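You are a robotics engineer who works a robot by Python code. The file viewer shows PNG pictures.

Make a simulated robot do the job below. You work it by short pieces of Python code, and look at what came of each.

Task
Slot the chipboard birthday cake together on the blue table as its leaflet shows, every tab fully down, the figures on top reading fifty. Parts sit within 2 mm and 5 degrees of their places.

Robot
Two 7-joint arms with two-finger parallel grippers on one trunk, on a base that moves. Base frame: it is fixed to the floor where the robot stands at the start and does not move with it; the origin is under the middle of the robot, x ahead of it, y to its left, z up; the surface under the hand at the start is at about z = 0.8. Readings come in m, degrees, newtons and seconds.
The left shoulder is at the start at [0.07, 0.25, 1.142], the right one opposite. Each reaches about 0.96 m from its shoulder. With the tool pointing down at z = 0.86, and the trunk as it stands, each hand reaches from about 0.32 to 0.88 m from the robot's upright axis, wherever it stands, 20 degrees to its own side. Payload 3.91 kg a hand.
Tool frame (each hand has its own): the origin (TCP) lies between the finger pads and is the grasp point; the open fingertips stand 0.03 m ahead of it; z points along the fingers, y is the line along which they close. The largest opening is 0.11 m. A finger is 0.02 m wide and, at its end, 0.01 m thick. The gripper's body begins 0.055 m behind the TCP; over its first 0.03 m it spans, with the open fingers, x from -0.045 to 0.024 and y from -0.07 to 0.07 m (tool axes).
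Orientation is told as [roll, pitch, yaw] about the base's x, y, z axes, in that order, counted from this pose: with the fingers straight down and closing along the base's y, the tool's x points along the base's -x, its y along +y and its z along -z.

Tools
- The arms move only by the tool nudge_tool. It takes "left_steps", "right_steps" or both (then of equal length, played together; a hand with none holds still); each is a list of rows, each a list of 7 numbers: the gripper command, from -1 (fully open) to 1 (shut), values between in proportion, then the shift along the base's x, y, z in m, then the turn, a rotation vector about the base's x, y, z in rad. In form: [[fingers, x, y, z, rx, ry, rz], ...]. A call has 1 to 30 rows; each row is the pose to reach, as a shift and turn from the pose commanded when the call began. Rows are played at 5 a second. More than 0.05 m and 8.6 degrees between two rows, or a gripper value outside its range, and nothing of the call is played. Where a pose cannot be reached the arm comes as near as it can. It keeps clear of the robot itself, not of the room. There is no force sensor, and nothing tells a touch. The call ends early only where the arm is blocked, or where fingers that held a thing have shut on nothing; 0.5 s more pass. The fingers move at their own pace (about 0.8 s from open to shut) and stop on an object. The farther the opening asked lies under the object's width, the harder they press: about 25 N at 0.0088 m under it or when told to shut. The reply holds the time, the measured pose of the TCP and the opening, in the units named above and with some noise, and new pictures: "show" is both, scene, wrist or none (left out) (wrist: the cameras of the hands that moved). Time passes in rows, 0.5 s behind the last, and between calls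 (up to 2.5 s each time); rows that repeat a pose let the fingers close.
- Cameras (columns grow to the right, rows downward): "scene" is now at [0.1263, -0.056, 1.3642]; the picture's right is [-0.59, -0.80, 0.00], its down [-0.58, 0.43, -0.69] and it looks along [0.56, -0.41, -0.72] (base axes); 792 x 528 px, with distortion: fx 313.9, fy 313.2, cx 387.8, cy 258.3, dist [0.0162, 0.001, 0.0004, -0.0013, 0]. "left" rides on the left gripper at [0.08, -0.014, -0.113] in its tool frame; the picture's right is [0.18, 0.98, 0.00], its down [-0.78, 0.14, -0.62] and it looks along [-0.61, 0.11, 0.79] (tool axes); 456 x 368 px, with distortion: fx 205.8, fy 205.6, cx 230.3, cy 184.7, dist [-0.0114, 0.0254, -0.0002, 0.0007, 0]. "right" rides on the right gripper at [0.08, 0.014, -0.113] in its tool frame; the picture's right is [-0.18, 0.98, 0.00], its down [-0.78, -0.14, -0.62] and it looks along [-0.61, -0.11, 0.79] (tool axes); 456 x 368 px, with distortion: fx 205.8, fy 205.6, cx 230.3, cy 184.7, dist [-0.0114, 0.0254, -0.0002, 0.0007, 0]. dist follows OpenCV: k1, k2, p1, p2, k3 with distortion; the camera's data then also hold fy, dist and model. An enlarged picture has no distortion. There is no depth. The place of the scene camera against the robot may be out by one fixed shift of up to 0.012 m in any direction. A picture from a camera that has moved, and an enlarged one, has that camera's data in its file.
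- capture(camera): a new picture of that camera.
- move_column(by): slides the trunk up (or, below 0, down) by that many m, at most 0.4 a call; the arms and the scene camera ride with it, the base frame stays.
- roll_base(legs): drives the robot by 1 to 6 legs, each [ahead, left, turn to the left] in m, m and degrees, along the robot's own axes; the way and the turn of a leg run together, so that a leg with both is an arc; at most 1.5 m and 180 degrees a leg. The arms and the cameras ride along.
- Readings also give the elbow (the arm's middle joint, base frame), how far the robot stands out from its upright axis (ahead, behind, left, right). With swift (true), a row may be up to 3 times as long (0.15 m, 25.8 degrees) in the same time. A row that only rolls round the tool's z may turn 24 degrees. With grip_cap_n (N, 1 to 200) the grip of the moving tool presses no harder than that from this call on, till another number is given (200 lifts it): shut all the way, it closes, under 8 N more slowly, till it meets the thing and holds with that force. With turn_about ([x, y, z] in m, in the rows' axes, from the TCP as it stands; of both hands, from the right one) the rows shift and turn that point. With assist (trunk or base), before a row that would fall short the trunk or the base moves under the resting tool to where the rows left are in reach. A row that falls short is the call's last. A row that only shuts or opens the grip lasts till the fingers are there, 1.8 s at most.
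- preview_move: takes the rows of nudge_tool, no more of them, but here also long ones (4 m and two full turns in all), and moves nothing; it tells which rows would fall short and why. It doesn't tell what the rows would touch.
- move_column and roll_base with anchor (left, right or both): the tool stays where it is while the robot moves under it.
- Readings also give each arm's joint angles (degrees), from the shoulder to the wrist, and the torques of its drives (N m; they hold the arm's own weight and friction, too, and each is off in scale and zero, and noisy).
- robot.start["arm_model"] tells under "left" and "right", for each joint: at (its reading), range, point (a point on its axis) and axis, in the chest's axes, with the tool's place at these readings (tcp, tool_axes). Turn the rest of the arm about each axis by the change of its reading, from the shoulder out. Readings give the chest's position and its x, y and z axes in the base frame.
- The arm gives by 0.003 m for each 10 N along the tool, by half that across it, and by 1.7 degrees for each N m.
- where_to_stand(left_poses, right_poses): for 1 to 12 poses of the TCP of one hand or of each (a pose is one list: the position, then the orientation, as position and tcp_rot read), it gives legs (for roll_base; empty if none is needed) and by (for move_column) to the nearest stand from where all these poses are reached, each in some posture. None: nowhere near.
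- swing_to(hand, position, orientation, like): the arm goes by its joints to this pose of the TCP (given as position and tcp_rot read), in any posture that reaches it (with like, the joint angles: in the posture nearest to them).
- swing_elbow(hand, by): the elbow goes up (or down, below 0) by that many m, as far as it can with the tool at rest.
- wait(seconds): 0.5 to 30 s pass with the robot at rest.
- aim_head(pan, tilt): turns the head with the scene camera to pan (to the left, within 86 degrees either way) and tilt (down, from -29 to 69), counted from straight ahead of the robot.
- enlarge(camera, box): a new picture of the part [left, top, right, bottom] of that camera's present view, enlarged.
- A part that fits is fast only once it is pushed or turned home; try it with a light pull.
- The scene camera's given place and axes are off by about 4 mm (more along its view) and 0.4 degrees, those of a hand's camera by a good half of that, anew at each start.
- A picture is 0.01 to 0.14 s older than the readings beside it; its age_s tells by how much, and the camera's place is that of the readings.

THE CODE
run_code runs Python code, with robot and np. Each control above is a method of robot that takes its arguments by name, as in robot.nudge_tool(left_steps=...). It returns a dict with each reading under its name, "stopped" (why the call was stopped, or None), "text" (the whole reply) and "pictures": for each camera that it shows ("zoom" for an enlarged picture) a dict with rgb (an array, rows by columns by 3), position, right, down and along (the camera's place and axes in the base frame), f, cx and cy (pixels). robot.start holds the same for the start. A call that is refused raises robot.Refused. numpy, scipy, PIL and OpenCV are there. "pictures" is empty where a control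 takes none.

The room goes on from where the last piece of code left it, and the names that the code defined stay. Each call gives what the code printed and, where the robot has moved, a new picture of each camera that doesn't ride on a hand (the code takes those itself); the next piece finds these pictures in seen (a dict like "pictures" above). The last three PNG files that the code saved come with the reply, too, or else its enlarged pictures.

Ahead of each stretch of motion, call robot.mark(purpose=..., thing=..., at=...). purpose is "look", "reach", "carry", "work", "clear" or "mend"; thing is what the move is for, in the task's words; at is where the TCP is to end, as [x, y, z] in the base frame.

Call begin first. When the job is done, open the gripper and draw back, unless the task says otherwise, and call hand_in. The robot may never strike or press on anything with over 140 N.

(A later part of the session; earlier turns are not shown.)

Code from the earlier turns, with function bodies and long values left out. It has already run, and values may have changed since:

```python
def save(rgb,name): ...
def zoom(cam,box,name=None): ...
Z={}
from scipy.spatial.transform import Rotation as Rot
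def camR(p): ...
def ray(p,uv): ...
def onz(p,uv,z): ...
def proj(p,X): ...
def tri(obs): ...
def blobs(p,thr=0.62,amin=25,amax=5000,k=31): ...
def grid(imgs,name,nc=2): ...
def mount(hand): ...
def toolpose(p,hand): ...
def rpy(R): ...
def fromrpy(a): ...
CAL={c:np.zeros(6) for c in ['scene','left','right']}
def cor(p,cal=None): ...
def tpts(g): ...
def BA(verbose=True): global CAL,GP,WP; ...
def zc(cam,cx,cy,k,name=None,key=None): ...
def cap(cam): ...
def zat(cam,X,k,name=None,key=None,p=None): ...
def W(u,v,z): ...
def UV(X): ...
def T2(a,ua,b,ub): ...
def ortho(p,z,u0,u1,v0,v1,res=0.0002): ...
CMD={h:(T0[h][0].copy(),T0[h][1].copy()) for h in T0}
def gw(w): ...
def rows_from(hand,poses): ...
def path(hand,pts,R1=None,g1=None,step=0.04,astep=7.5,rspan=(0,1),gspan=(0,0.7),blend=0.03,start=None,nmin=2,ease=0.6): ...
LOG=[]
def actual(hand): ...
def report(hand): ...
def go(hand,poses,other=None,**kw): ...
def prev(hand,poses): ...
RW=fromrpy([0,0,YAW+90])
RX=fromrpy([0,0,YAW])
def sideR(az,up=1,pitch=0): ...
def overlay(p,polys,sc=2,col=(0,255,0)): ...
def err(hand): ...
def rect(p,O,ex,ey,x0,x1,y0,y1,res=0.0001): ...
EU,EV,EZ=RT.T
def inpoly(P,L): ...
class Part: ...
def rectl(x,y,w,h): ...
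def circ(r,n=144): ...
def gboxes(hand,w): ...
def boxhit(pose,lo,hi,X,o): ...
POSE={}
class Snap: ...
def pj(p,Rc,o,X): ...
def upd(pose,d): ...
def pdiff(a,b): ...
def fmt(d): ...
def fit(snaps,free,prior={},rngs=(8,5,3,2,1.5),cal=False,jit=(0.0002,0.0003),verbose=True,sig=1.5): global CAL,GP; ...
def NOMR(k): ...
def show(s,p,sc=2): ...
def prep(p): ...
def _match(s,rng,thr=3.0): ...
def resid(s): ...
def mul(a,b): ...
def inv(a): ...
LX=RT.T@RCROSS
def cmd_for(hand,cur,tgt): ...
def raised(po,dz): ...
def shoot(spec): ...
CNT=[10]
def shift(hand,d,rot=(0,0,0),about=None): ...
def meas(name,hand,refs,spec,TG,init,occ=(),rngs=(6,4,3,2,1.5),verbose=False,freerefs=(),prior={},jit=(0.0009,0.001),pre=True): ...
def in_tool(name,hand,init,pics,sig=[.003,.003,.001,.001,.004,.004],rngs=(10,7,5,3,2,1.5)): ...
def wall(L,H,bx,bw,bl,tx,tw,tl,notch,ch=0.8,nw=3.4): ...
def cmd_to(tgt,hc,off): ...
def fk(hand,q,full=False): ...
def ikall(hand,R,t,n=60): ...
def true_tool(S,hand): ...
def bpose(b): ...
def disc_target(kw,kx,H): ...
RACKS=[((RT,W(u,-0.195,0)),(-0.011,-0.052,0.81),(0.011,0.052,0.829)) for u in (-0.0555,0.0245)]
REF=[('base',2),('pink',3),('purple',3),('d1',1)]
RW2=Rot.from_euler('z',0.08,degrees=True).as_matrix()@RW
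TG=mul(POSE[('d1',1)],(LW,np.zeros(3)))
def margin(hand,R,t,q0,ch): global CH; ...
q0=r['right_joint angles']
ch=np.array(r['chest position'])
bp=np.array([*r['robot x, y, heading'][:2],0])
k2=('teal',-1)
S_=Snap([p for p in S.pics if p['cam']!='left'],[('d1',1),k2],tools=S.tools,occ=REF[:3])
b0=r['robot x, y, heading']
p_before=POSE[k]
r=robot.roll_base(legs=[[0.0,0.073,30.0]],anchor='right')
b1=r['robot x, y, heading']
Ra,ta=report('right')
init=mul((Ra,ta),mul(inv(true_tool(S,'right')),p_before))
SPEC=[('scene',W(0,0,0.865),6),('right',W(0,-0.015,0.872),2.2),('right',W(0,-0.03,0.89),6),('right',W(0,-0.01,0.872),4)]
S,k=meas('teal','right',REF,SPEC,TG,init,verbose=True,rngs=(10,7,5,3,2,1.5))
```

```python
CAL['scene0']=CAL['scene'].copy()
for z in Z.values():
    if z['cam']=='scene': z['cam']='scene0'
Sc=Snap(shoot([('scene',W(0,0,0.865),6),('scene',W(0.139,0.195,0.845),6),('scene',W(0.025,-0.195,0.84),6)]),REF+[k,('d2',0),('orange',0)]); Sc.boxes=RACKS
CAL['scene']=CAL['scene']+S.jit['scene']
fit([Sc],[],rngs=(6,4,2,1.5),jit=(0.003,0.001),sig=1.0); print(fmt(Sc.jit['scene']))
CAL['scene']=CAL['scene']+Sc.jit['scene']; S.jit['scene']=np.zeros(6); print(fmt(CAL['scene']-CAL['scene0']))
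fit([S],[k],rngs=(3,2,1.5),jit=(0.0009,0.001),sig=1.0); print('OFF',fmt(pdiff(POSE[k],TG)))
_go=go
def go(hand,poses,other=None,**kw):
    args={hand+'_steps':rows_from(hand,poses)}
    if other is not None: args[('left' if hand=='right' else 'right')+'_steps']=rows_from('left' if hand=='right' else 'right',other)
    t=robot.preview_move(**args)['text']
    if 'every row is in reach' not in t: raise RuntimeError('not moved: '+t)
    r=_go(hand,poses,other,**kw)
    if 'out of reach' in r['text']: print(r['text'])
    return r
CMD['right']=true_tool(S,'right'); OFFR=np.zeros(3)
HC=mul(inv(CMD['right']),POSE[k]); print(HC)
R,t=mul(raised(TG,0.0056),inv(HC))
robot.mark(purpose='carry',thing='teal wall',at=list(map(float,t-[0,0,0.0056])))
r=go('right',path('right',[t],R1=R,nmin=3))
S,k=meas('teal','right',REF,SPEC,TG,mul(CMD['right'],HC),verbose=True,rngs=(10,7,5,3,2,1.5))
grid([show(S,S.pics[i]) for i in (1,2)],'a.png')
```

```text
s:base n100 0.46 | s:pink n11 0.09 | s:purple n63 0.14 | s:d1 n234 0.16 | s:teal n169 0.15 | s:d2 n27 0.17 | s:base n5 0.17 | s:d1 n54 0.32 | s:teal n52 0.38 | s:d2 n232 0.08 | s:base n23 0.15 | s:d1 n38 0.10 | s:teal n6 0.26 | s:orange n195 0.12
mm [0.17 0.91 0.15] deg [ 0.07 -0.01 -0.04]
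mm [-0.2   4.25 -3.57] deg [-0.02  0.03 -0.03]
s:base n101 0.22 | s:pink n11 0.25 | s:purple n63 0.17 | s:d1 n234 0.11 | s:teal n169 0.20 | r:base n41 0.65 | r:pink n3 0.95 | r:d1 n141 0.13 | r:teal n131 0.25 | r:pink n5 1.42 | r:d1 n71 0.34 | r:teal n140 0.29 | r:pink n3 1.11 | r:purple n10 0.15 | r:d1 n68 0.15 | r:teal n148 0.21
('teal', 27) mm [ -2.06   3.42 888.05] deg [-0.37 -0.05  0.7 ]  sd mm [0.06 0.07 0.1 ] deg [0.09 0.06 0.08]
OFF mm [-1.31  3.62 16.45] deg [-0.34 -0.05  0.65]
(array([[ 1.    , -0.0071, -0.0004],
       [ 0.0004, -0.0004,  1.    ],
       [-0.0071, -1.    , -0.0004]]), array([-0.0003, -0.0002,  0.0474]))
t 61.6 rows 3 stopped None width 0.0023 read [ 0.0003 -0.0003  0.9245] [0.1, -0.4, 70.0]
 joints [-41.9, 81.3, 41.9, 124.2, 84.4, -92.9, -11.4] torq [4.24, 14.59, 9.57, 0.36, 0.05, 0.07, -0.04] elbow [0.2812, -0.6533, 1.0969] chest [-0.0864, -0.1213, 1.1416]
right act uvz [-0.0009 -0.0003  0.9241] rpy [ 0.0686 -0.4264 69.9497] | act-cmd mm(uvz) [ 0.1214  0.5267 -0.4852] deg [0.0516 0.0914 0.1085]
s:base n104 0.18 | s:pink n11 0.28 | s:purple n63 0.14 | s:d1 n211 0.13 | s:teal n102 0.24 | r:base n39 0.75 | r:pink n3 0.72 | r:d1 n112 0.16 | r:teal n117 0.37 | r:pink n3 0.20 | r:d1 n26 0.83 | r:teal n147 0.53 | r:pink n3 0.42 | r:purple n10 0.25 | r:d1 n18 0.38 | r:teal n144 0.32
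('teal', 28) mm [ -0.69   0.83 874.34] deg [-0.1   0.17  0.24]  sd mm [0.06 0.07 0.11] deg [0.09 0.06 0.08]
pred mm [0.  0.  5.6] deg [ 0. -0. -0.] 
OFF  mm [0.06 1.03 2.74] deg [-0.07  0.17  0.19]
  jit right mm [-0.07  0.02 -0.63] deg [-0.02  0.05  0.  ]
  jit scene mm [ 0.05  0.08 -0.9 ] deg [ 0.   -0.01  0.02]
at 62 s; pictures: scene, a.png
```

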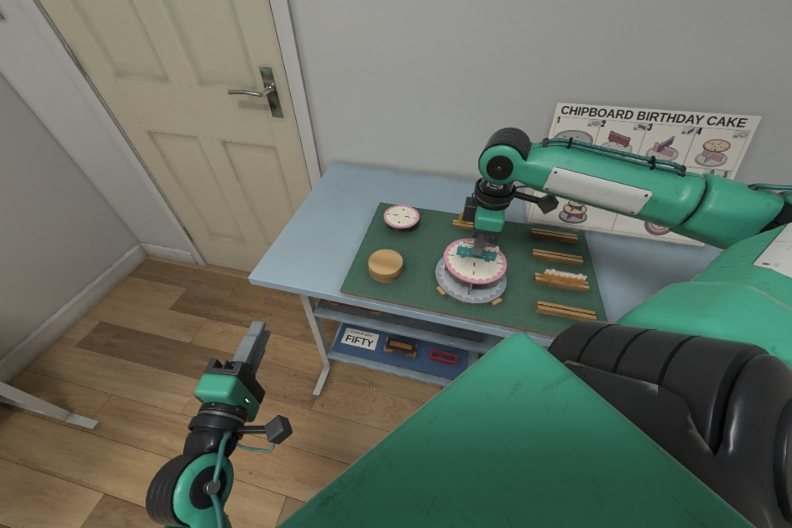

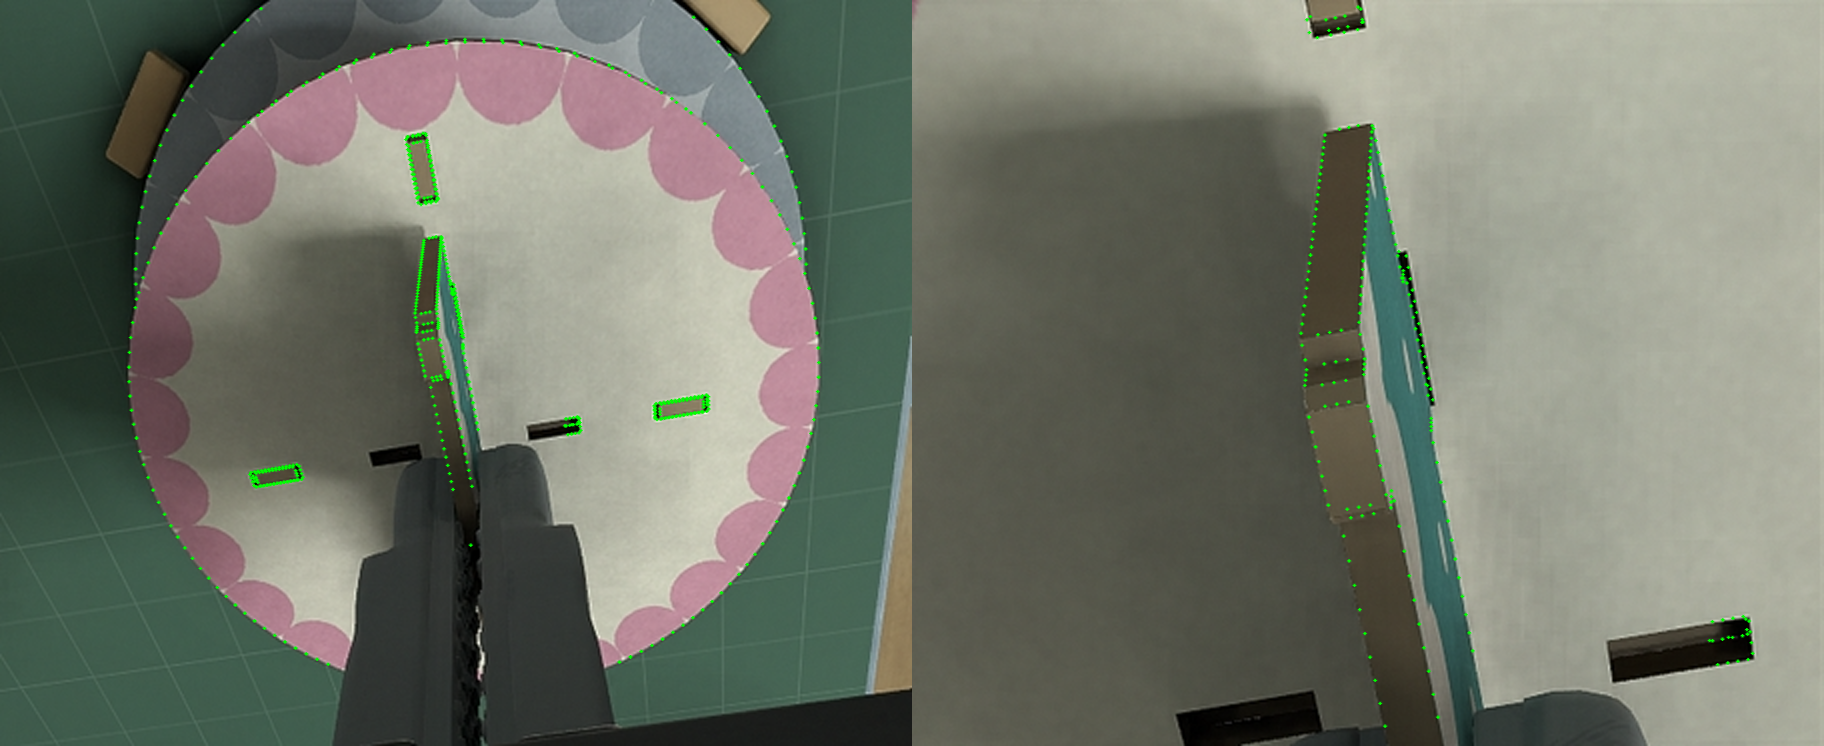

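```python
def meas(name,hand,refs,spec,TG,held,occ=(),rngs=(3,2,1.5),verbose=True,freerefs=(),prior={},jit=(0.0009,0.001),S=None):
    CNT[0]+=1; k=(name,CNT[0])
    S=Snap(shoot(spec) if S is None else S.pics,list(refs),occ=list(occ)+[k]); POSE[k]=mul(S.tools[hand],held)
    fit([S],[],rngs=(10,6,3),sig=1.0,jit=jit,verbose=False); POSE[k]=mul(true_tool(S,hand),held)
    fit([S],[],rngs=(2,1.5),sig=1.0,jit=jit,verbose=False); POSE[k]=init=mul(true_tool(S,hand),held)
    S.keys.append(k); S.occ=list(occ)
    fit([S],[k]+list(freerefs),prior=prior,rngs=rngs,sig=1.0,jit=jit,verbose=verbose)
    print('cmd ',fmt(pdiff(mul(CMD[hand],held),TG)),'\nhand',fmt(pdiff(init,TG)),'\nOFF ',fmt(pdiff(POSE[k],TG)))
    return S,k
HT=HC
S,k=meas('teal','right',REF,SPEC,TG,HT,S=S)
save(show(S,S.pics[0],3)[300:1000,600:1800],'a.png')
```

```text
s:base n100 0.21 | s:pink n11 0.21 | s:purple n63 0.21 | s:d1 n215 0.13 | s:teal n174 0.16 | r:base n39 0.72 | r:pink n3 0.84 | r:d1 n111 0.15 | r:teal n121 0.36 | r:pink n4 0.31 | r:d1 n27 0.93 | r:teal n147 0.25 | r:pink n3 0.34 | r:purple n10 0.39 | r:d1 n19 0.27 | r:teal n143 0.14
('teal', 29) mm [ -0.86   0.07 877.14] deg [0.06 0.11 0.2 ]  sd mm [0.06 0.08 0.1 ] deg [0.1  0.06 0.08]
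cmd  mm [0.  0.  5.6] deg [ 0. -0. -0.] 
hand mm [-0.08  0.29  5.64] deg [0.07 0.15 0.17] 
OFF  mm [-0.11  0.27  5.54] deg [0.09 0.11 0.15]
at 62 s; pictures: a.png
```

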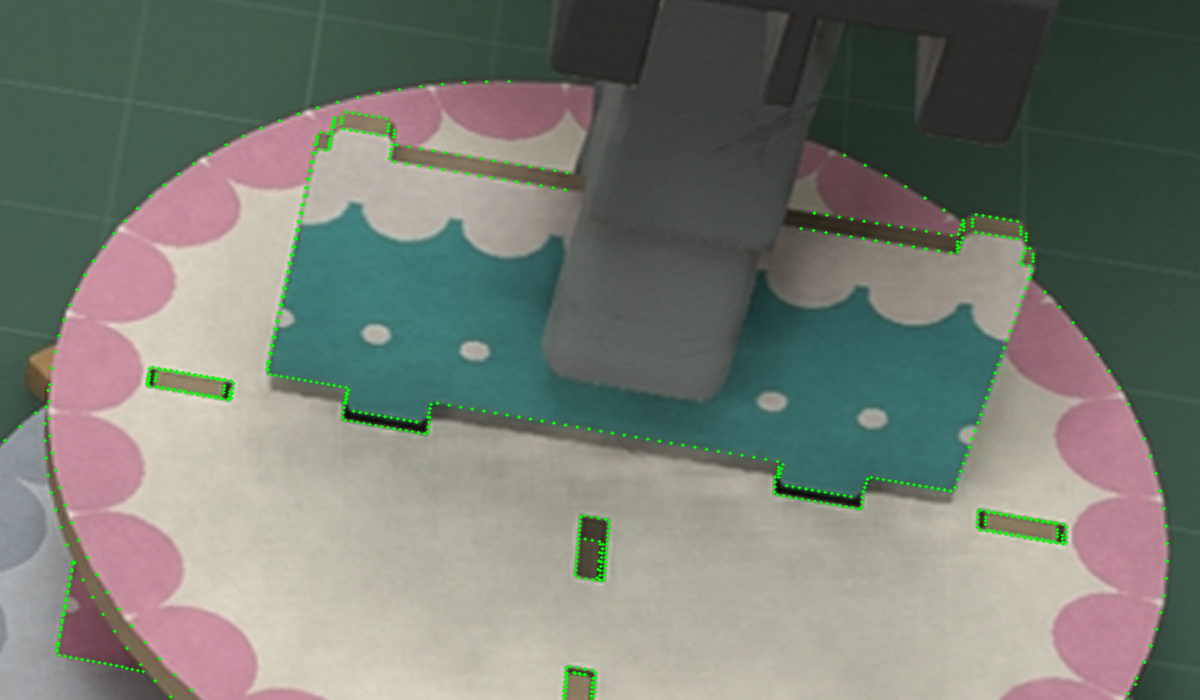

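```python
robot.mark(purpose='work',thing='teal wall',at=list(map(float,CMD['right'][1]-[0,0,0.0055])))
r=go('right',[(*shift('right',[0.1,-0.25,-z],rot=(0,0,-0.1)),1.0) for z in (1.0,2.8,5.2,7.2)])
S,k=meas('teal','right',REF,SPEC,TG,HT)
save(show(S,S.pics[0],3)[300:1000,600:1800],'a.png'); save(overlay(S.pics[2],[]),'b.png')
```

```text
t 62.7 rows 4 stopped None width 0.0023 read [ 0.0016 -0.      0.9191] [0.1, -0.3, 70.0]
 joints [-42.2, 81.3, 41.2, 123.9, 83.9, -92.2, -11.5] torq [3.09, 13.65, 9.06, -0.13, -0.12, 0.22, -0.04] elbow [0.2812, -0.6533, 1.0969] chest [-0.0866, -0.1212, 1.1416]
right act uvz [ 0.001  -0.      0.9192] rpy [ 0.083  -0.2561 70.0418] | act-cmd mm(uvz) [1.904  1.0029 1.8713] deg [-0.1188  0.1054  0.3006]
s:base n103 0.40 | s:pink n11 0.93 | s:purple n64 0.36 | s:d1 n211 0.24 | s:teal n147 0.17 | r:base n36 0.44 | r:pink n3 1.36 | r:purple n1 0.34 | r:d1 n122 0.21 | r:teal n120 0.33 | r:pink n1 2.38 | r:d1 n24 0.26 | r:teal n144 0.37 | r:pink n3 1.72 | r:purple n10 1.29 | r:d1 n28 0.19 | r:teal n144 0.20
('teal', 30) mm [ -0.65  -0.12 871.78] deg [0.05 0.12 0.25]  sd mm [0.06 0.07 0.1 ] deg [0.09 0.06 0.08]
cmd  mm [ 0.1  -0.25 -1.6 ] deg [ 0.  -0.  -0.1] 
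hand mm [ 0.09 -0.02  0.13] deg [-0.09  0.13  0.19] 
OFF  mm [0.1  0.08 0.18] deg [0.08 0.12 0.2 ]
at 63 s; pictures: scene, a.png, b.png
```

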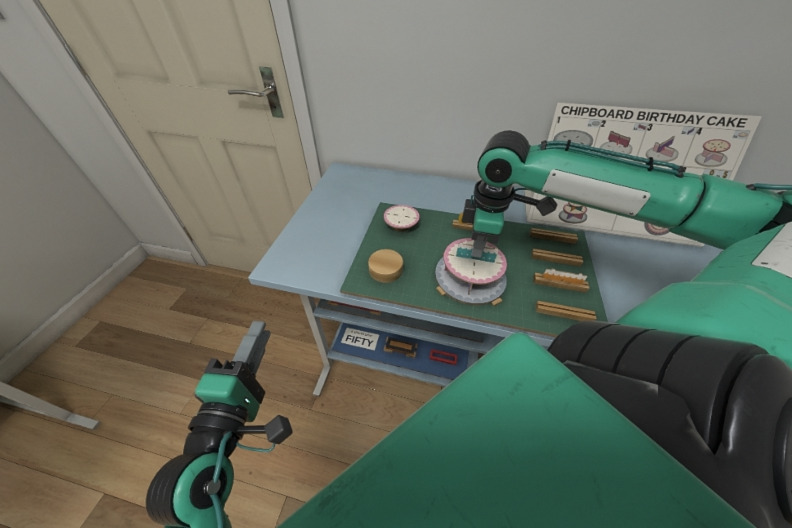

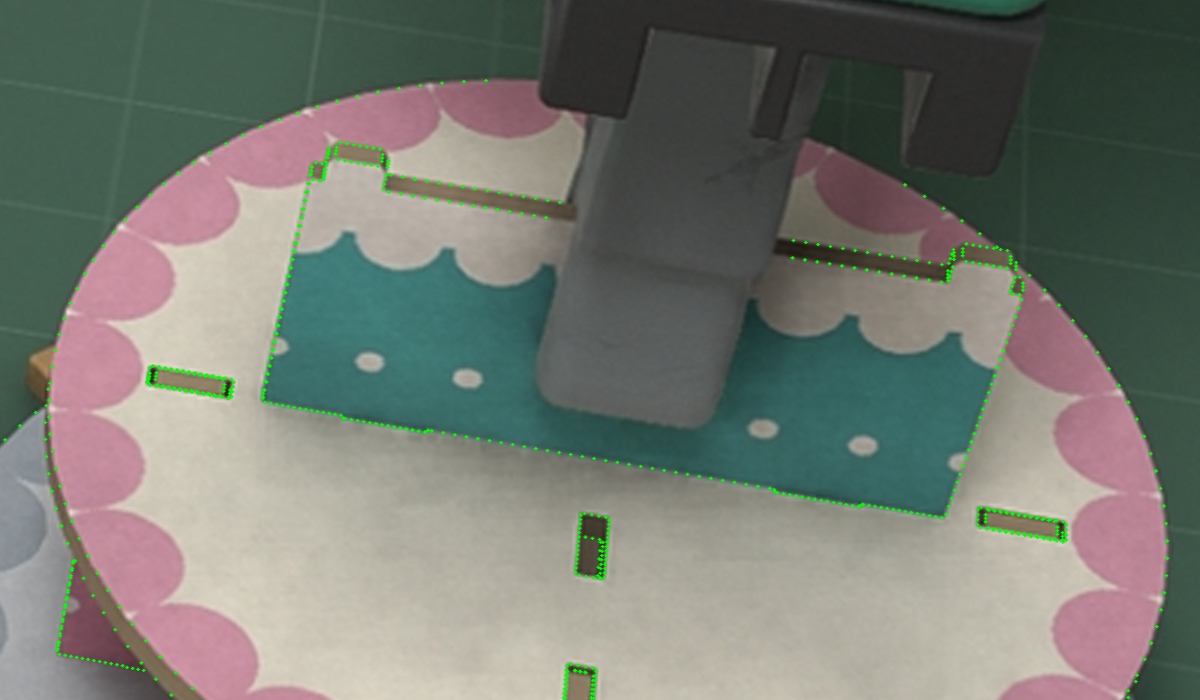

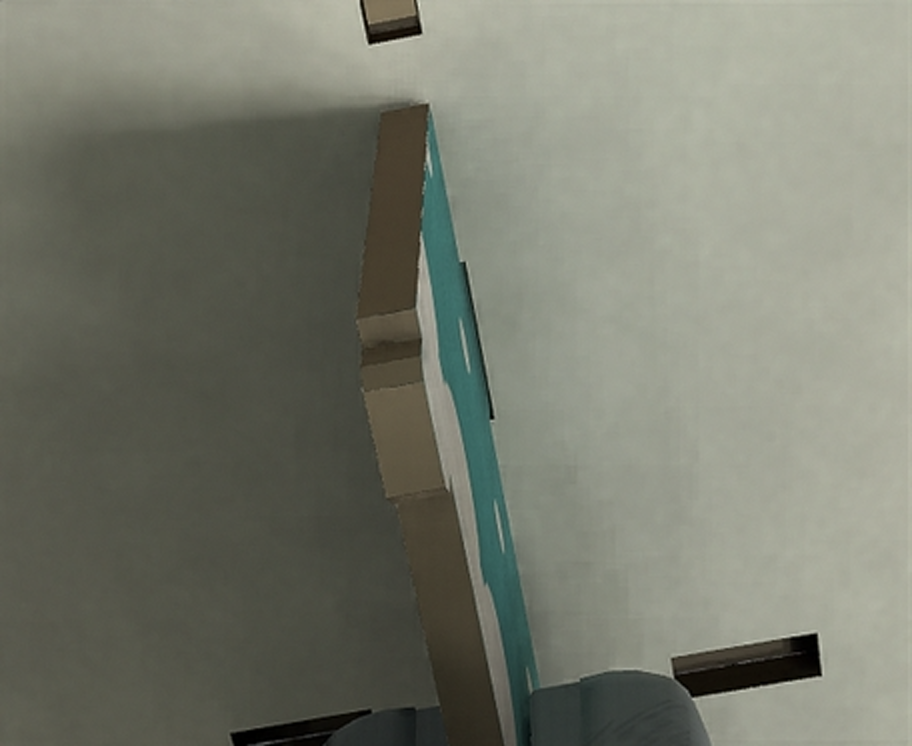

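```python
POSE[('teal',1)]=POSE[k]
R,t=shift('right',[0,0,1.3])
oe=POSE[('orange',0)][1]+EV*0.0148; g=np.array([oe[0],oe[1],0.863])
pp=path('right',[t+[0,0,0.055],g+[0,0,0.09],g+[0,0,0.032]],R1=RW2,rspan=(0.2,0.9),blend=[0.03,0.045],ease=0.75,start=(R,t,gw(0.024)))
print(len(pp))
prev('right',pp+[(RW2,g,1),(RW2,g+[0,0,0.11],1),(RX,W(0.015,0,0.98),1),(RX,W(0.015,0,0.917),1),(RX,W(0.015,0,0.98),1),(RW,W(0.139,0.195,0.95),1),(RW,W(0.139,0.195,0.865),1),(RW,W(0.139,0.195,0.95),1),(RW,W(0,0,0.96),1),(RW,W(0,0,0.93),1),(RW,W(0.17,0.035,0.97),1),(RW,W(0.17,0.035,0.87),1),(RW,W(0.17,0.035,0.99),1),(RW,W(0,-0.016,0.97),1)])
```

```text
12
every row is in reach
at 63 s; pictures: scene
```

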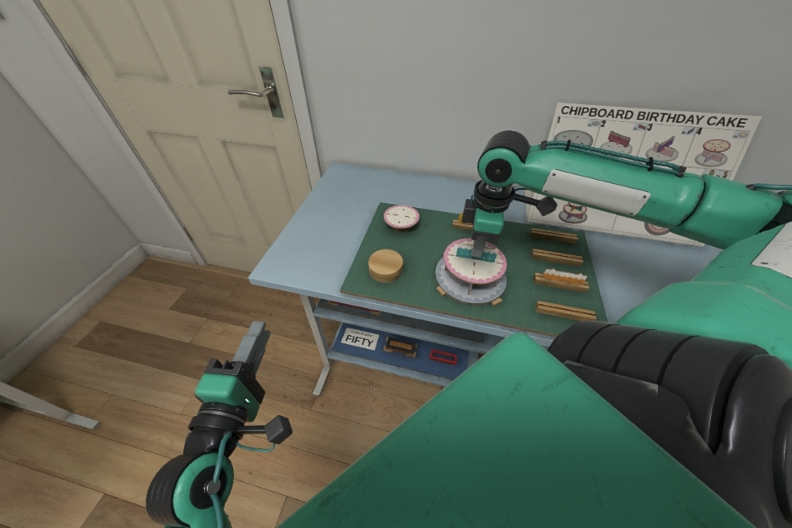

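```python
robot.mark(purpose='clear',thing='teal wall',at=list(map(float,t+[0,0,0.045])))
r=go('right',[(R,t,1.0),(R,t,gw(0.024))])
robot.mark(purpose='reach',thing='orange wall',at=list(map(float,g)))
r=go('right',pp)
def hand_vs(keys,spec,boxes=(),rngs=(12,8,5,3,2,1.5)):
    S=Snap(shoot(spec),keys); S.boxes=list(boxes)
    fit([S],[],rngs=rngs,jit=(0.0012,0.0007),sig=1.0); T=true_tool(S,'right')
    print('jit',fmt(S.jit['right']),'\ntrue tool',UV(T[1]),rpy(T[0]),'true-cmd',fmt(pdiff(T,CMD['right'])))
    return S,T
Sp,TT=hand_vs([('orange',0)],[('right',W(0.0245,-0.205,0.85),2.4),('right',W(0.0245,-0.222,0.85),5)],RACKS)
grid([show(Sp,p) for p in Sp.pics],'a.png')
Sc=Snap(shoot([('scene',W(0,0,0.865),6),('scene',W(0.139,0.195,0.845),6)]),REF+[('teal',1),('d2',0)])
fit([Sc],[],rngs=(8,4,2),jit=(0.0009,0.001),sig=1.0,verbose=False)
FLATP=[1e-3,1e-3,5e-5,2e-4,2e-4,0.005]
fit([Sc],[('base',2),('d1',1),('teal',1)],prior={('base',2):(POSE[('base',2)],FLATP),('d1',1):(POSE[('d1',1)],FLATP),('teal',1):(POSE[('teal',1)],[1e-3,1e-3,2e-4,2e-3,0.1,0.01])},rngs=(3,2,1.5),jit=(0.0009,0.001),sig=1.0)
save(show(Sc,Sc.pics[0]),'b.png')
```

```text
t 63.4 rows 2 stopped None width 0.0245 read [ 0.002  -0.0002  0.9188] [0.2, -0.2, 69.5]
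 joints [-42.2, 81.3, 41.1, 123.9, 83.9, -92.2, -11.0] torq [4.52, 13.42, 10.39, 0.75, -0.11, 0.09, -0.11] elbow [0.2804, -0.6528, 1.0962] chest [-0.0864, -0.1214, 1.1416]
right act uvz [ 0.0004 -0.0001  0.9195] rpy [ 0.2046 -0.2816 69.3886] | act-cmd mm(uvz) [1.2832 0.9458 0.8772] deg [-0.0922  0.2276 -0.3519]
t 66.2 rows 12 stopped None width 0.0245 read [ 0.0261 -0.1797  0.895 ] [0.2, -0.2, 70.0]
 joints [-48.3, 53.4, 61.2, 119.1, 72.2, -106.7, -43.4] torq [-1.14, 12.91, 9.83, 2.3, -0.05, 0.06, -0.09] elbow [0.1261, -0.6679, 0.9903] chest [-0.0869, -0.1218, 1.142]
right act uvz [ 0.0248 -0.1808  0.8952] rpy [ 0.2023 -0.0357 69.9641] | act-cmd mm(uvz) [ 0.301  -0.0498  0.1997] deg [0.0352 0.2024 0.115 ]
r:orange n187 0.31 | r:orange n139 0.38
jit mm [-0.89  0.27 -0.38] deg [ 0.    0.02 -0.04] 
true tool [ 0.0256 -0.181   0.8957] [ 0.1947 -0.0317 70.013 ] true-cmd mm [ 1.13 -0.22  0.66] deg [0.03 0.19 0.16]
s:base n94 0.12 | s:pink n10 0.28 | s:purple n65 0.12 | s:d1 n229 0.12 | s:teal n187 0.14 | s:d2 n39 0.26 | s:base n4 0.44 | s:d1 n44 0.36 | s:teal n38 0.32 | s:d2 n232 0.10
('base', 2) mm [ -0.76  -0.36 819.65] deg [-0.01  0.    0.09]  sd mm [0.16 0.07 0.05] deg [0.01 0.01 0.27]
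('d1', 1) mm [ -0.46  -0.27 871.6 ] deg [-0.03  0.    0.14]  sd mm [0.15 0.06 0.05] deg [0.01 0.01 0.16]
('teal', 1) mm [ -0.52  -0.25 871.8 ] deg [0.02 0.17 0.29]  sd mm [0.25 0.1  0.2 ] deg [0.11 0.14 0.15]
at 66 s; pictures: scene, a.png, b.png
```

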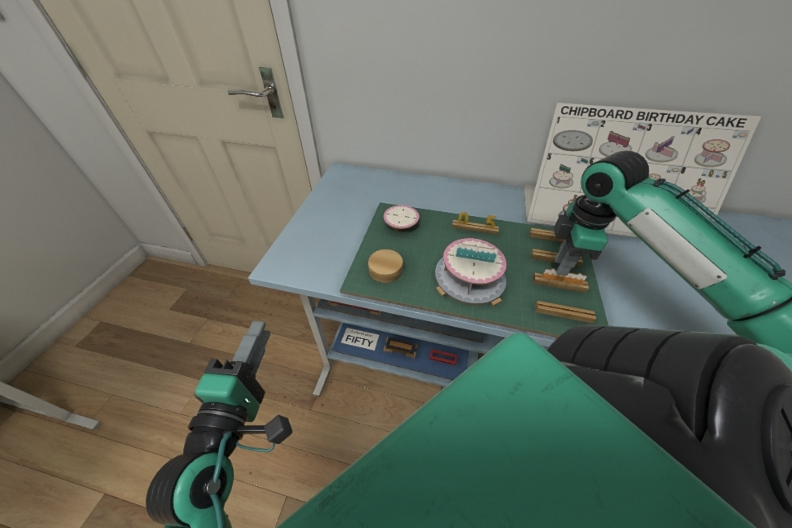

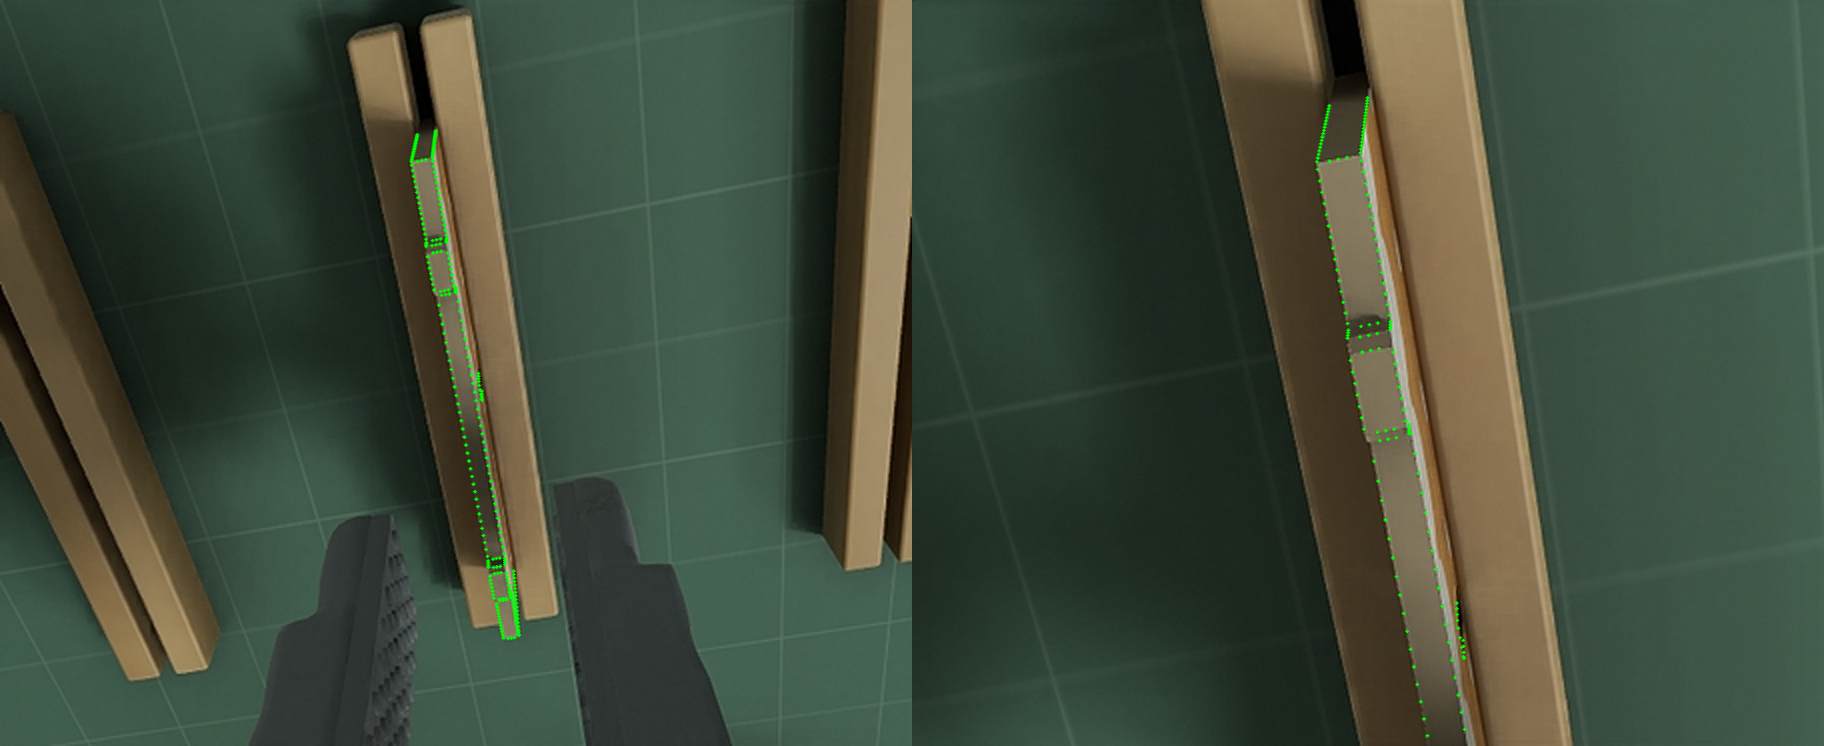

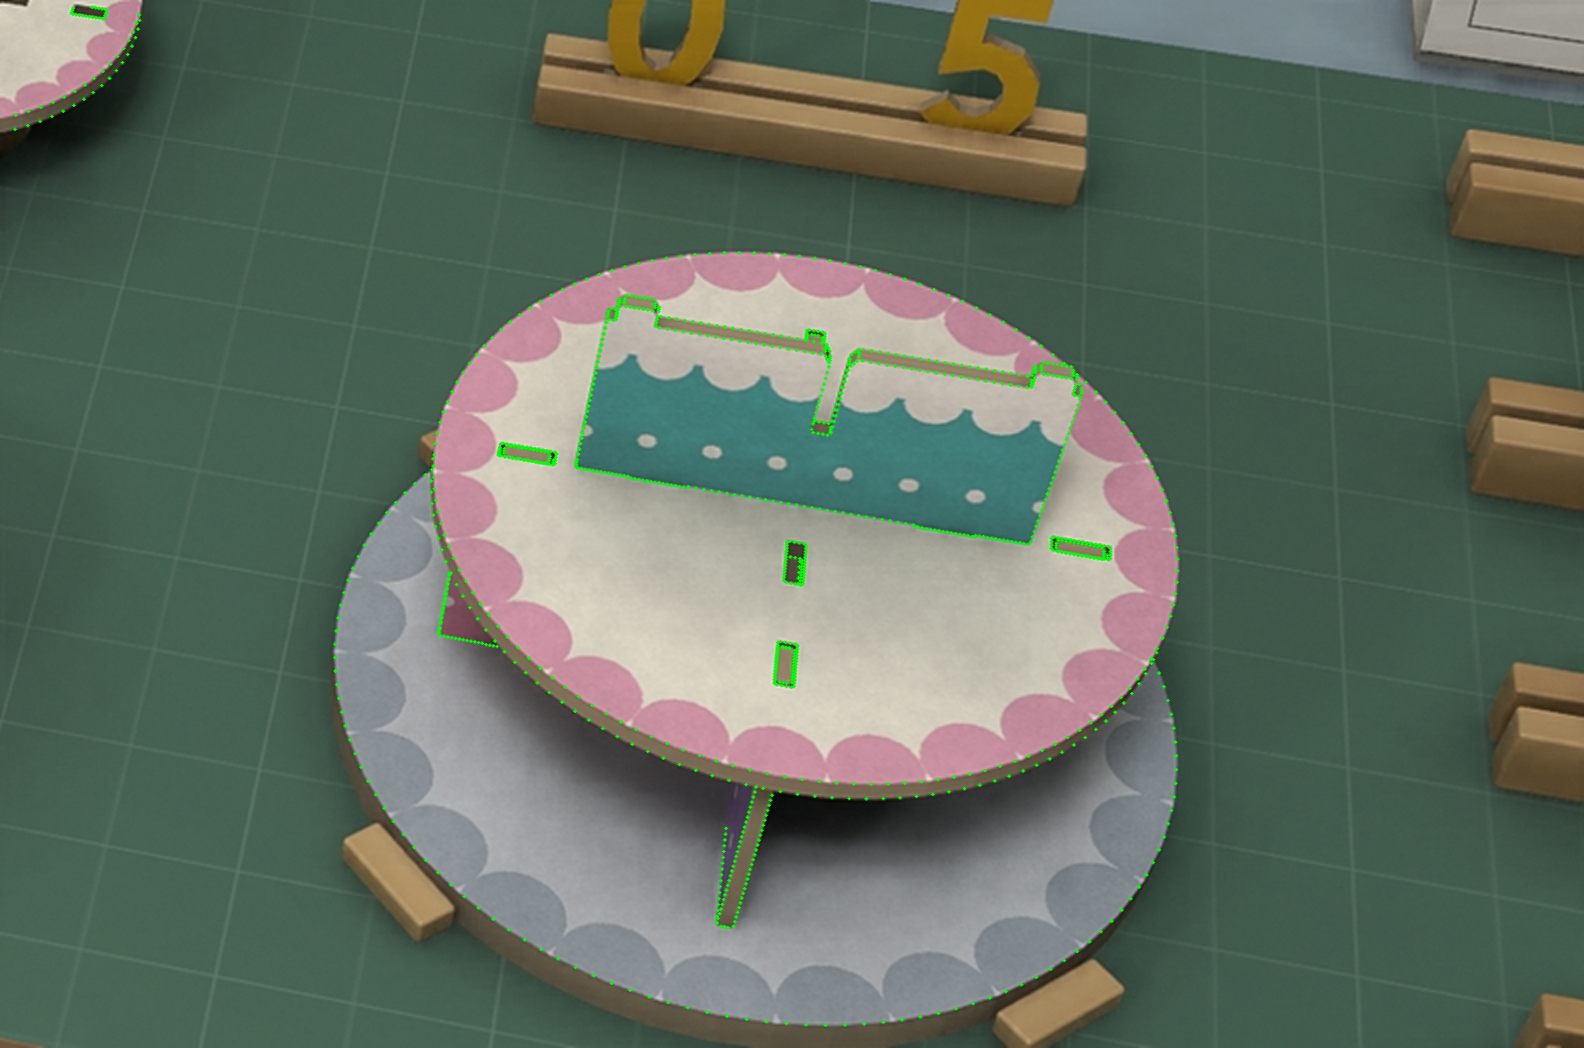

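```python
CMD['right']=TT
pp=path('right',[g],R1=RW2,step=0.018); pp+=[(RW2,g,1.0)]
r=go('right',pp)
assert 0.0015<r['right_gripper_width']<0.004
HT=mul(inv(CMD['right']),POSE[('orange',0)])
TG=mul(POSE[('d1',1)],(LX,np.zeros(3)))
R,t=mul(raised(TG,0.0425),inv(HT))
robot.mark(purpose='carry',thing='orange wall',at=list(map(float,t-[0,0,0.0425])))
c=CMD['right'][1]
pp=path('right',[c+[0,0,0.125],t+[0,0,0.028],t],R1=R,rspan=(0.12,0.92),blend=[0.08,0.025],ease=0.6,astep=8.3)
r=go('right',pp)
REF=[('base',2),('d1',1),('teal',1)]; OCC=[('pink',3),('purple',3)]
SPEC=[('scene',W(0,0,0.885),6),('right',W(-0.01,0,0.88),2.2),('right',W(-0.022,0,0.935),5),('right',W(-0.012,0,0.89),5)]
S,k=meas('orange','right',REF,SPEC,TG,HT,occ=OCC,rngs=(5,3,2,1.5))
grid([show(S,S.pics[i]) for i in (1,2)],'a.png'); save(show(S,S.pics[0]),'b.png')
```

```text
t 67.5 rows 3 stopped None width 0.0027 read [ 0.0248 -0.1792  0.8616] [0.0, 0.1, 69.7]
 joints [-49.4, 52.4, 57.0, 118.5, 69.5, -102.0, -43.5] torq [-1.08, 12.54, 9.95, 2.38, -0.03, 0.03, -0.08] elbow [0.1191, -0.669, 0.9856] chest [-0.0869, -0.1218, 1.1418]
right act uvz [ 0.0235 -0.1793  0.8623] rpy [ 0.0867  0.1028 69.7582] | act-cmd mm(uvz) [-1.0451  1.4986 -0.6651] deg [-0.1029  0.0866 -0.0911]
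t 72.3 rows 22 stopped None width 0.0023 read [0.0136 0.0011 0.9603] [-0.4, 0.0, -20.3]
 joints [-45.7, 83.8, 50.5, 121.9, 88.5, -96.6, 78.0] torq [4.17, 12.62, 10.39, 0.21, -0.01, 0.07, -0.1] elbow [0.2933, -0.6494, 1.1104] chest [-0.0861, -0.1214, 1.1409]
right act uvz [0.0135 0.0006 0.9611] rpy [ -0.3293  -0.1749 -20.3315] | act-cmd mm(uvz) [-0.8135  0.8898 -0.3046] deg [-0.3798 -0.1466 -0.2454]
s:base n69 0.13 | s:d1 n308 0.13 | s:teal n174 0.17 | s:orange n162 0.17 | r:base n40 0.16 | r:d1 n212 0.28 | r:teal n191 0.17 | r:orange n165 0.30 | r:d1 n74 0.39 | r:teal n208 0.38 | r:orange n191 0.23 | r:d1 n67 0.32 | r:teal n217 0.43 | r:orange n202 0.23
('orange', 31) mm [ -2.65   0.55 915.16] deg [-0.41 -0.24  0.11]  sd mm [0.07 0.03 0.22] deg [0.04 0.11 0.04]
cmd  mm [ 0.   0.  42.5] deg [-0.  0. -0.] 
hand mm [-1.65  1.01 42.22] deg [-0.37 -0.18 -0.05] 
OFF  mm [-2.2   0.82 43.56] deg [-0.38 -0.24 -0.03]
at 72 s; pictures: scene, a.png, b.png
```

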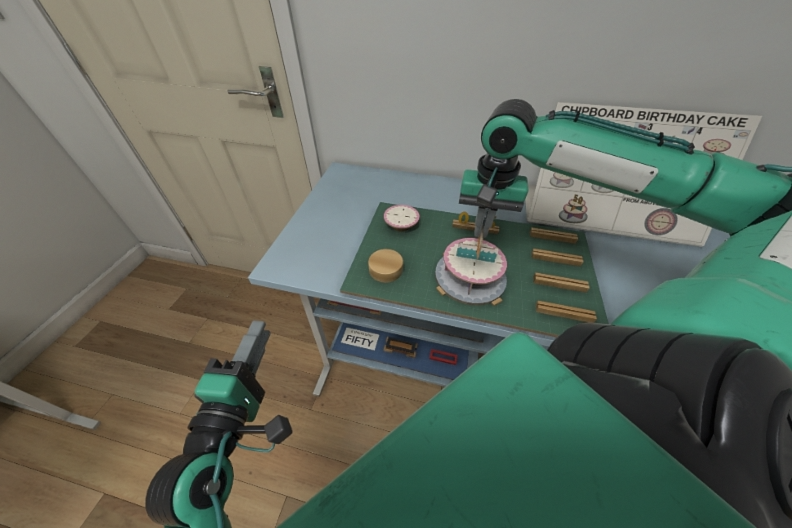

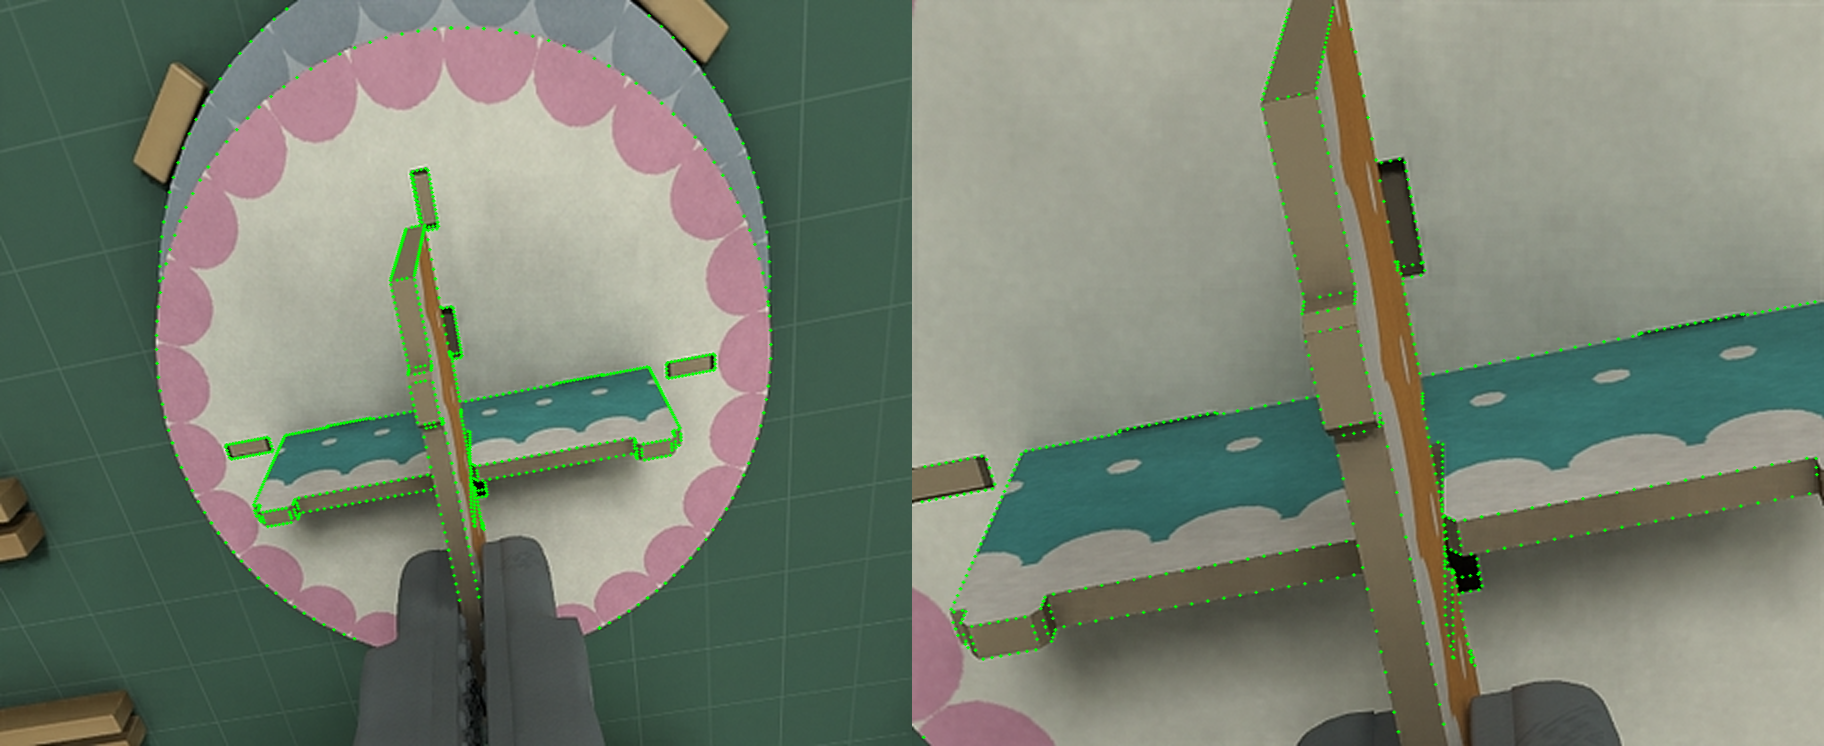

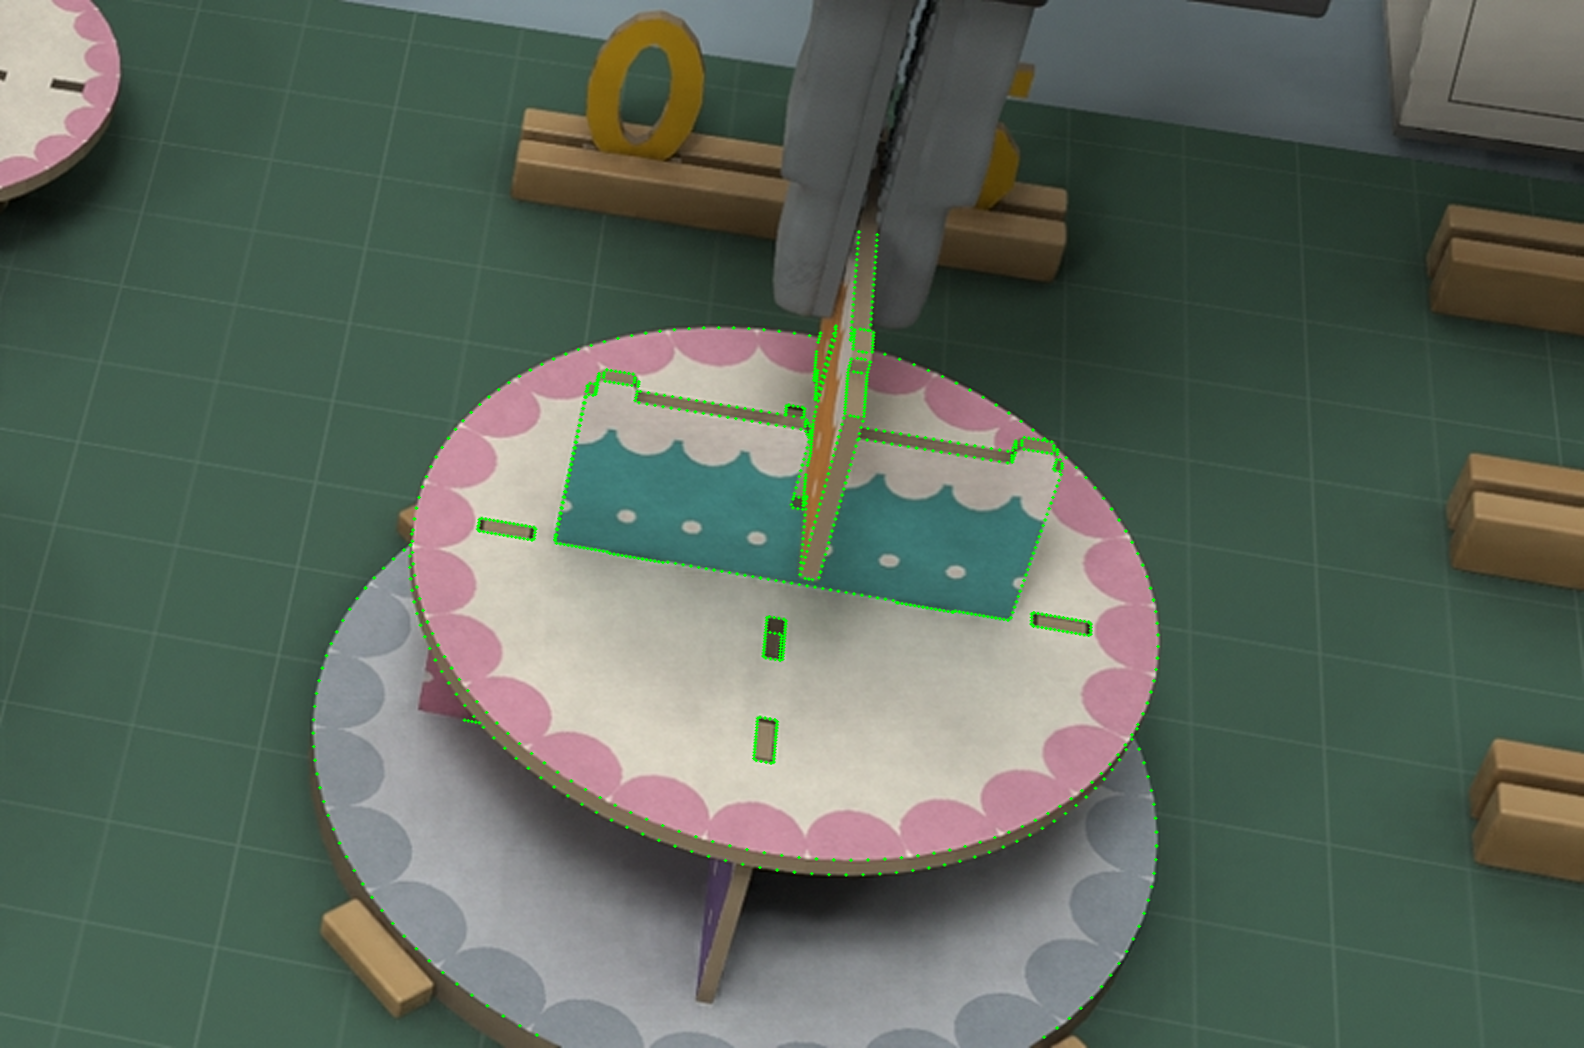

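```python
CMD['right']=true_tool(S,'right'); HT=mul(inv(CMD['right']),POSE[k])
R,t1=mul(raised(TG,0.040),inv(HT)); R,t2=mul(raised(TG,0.0054),inv(HT))
r=go('right',[(R,t1,1.0)]+path('right',[t2],start=(R,t1,1.0),step=0.0095,ease=0.35))
SPEC=[('scene',W(0,0,0.875),6),('right',W(-0.012,0,0.875),1.9),('right',W(-0.025,0,0.895),5),('right',W(-0.012,0,0.885),3.5)]
S,k=meas('orange','right',REF,SPEC,TG,HT,occ=OCC,freerefs=[('teal',1)])
grid([show(S,S.pics[i]) for i in (1,2)],'a.png')
```

```text
t 73.9 rows 6 stopped None width 0.0023 read [ 0.0176 -0.0004  0.923 ] [0.2, 0.3, -20.3]
 joints [-47.5, 83.1, 46.2, 121.2, 85.3, -91.1, 76.9] torq [4.39, 12.99, 10.7, 0.29, -0.01, 0.1, -0.15] elbow [0.2886, -0.6554, 1.1083] chest [-0.0861, -0.1214, 1.1409]
right act uvz [ 0.0163 -0.0012  0.924 ] rpy [  0.073    0.2447 -20.3735] | act-cmd mm(uvz) [ 1.3499 -1.1247  1.0694] deg [ 0.0518  0.2141 -0.2456]
s:base n80 0.27 | s:d1 n280 0.14 | s:teal n114 0.24 | s:orange n155 0.22 | r:base n35 0.52 | r:d1 n204 0.25 | r:teal n132 0.41 | r:orange n158 0.36 | r:d1 n60 0.41 | r:teal n26 0.15 | r:orange n185 0.32 | r:d1 n91 0.18 | r:teal n140 0.65 | r:orange n182 0.23
('orange', 32) mm [  0.31  -0.54 876.45] deg [0.08 0.32 0.05]  sd mm [0.09 0.04 0.3 ] deg [0.05 0.15 0.06]
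('teal', 1) mm [  0.03  -0.39 871.34] deg [-0.36 -2.   -0.11]  sd mm [0.08 0.06 0.14] deg [0.14 0.12 0.1 ]
cmd  mm [0.  0.  5.4] deg [-0.  0. -0.] 
hand mm [ 0.66 -0.24  5.68] deg [ 0.1   0.17 -0.1 ] 
OFF  mm [ 0.76 -0.27  4.85] deg [ 0.11  0.32 -0.09]
at 74 s; pictures: scene, a.png
```

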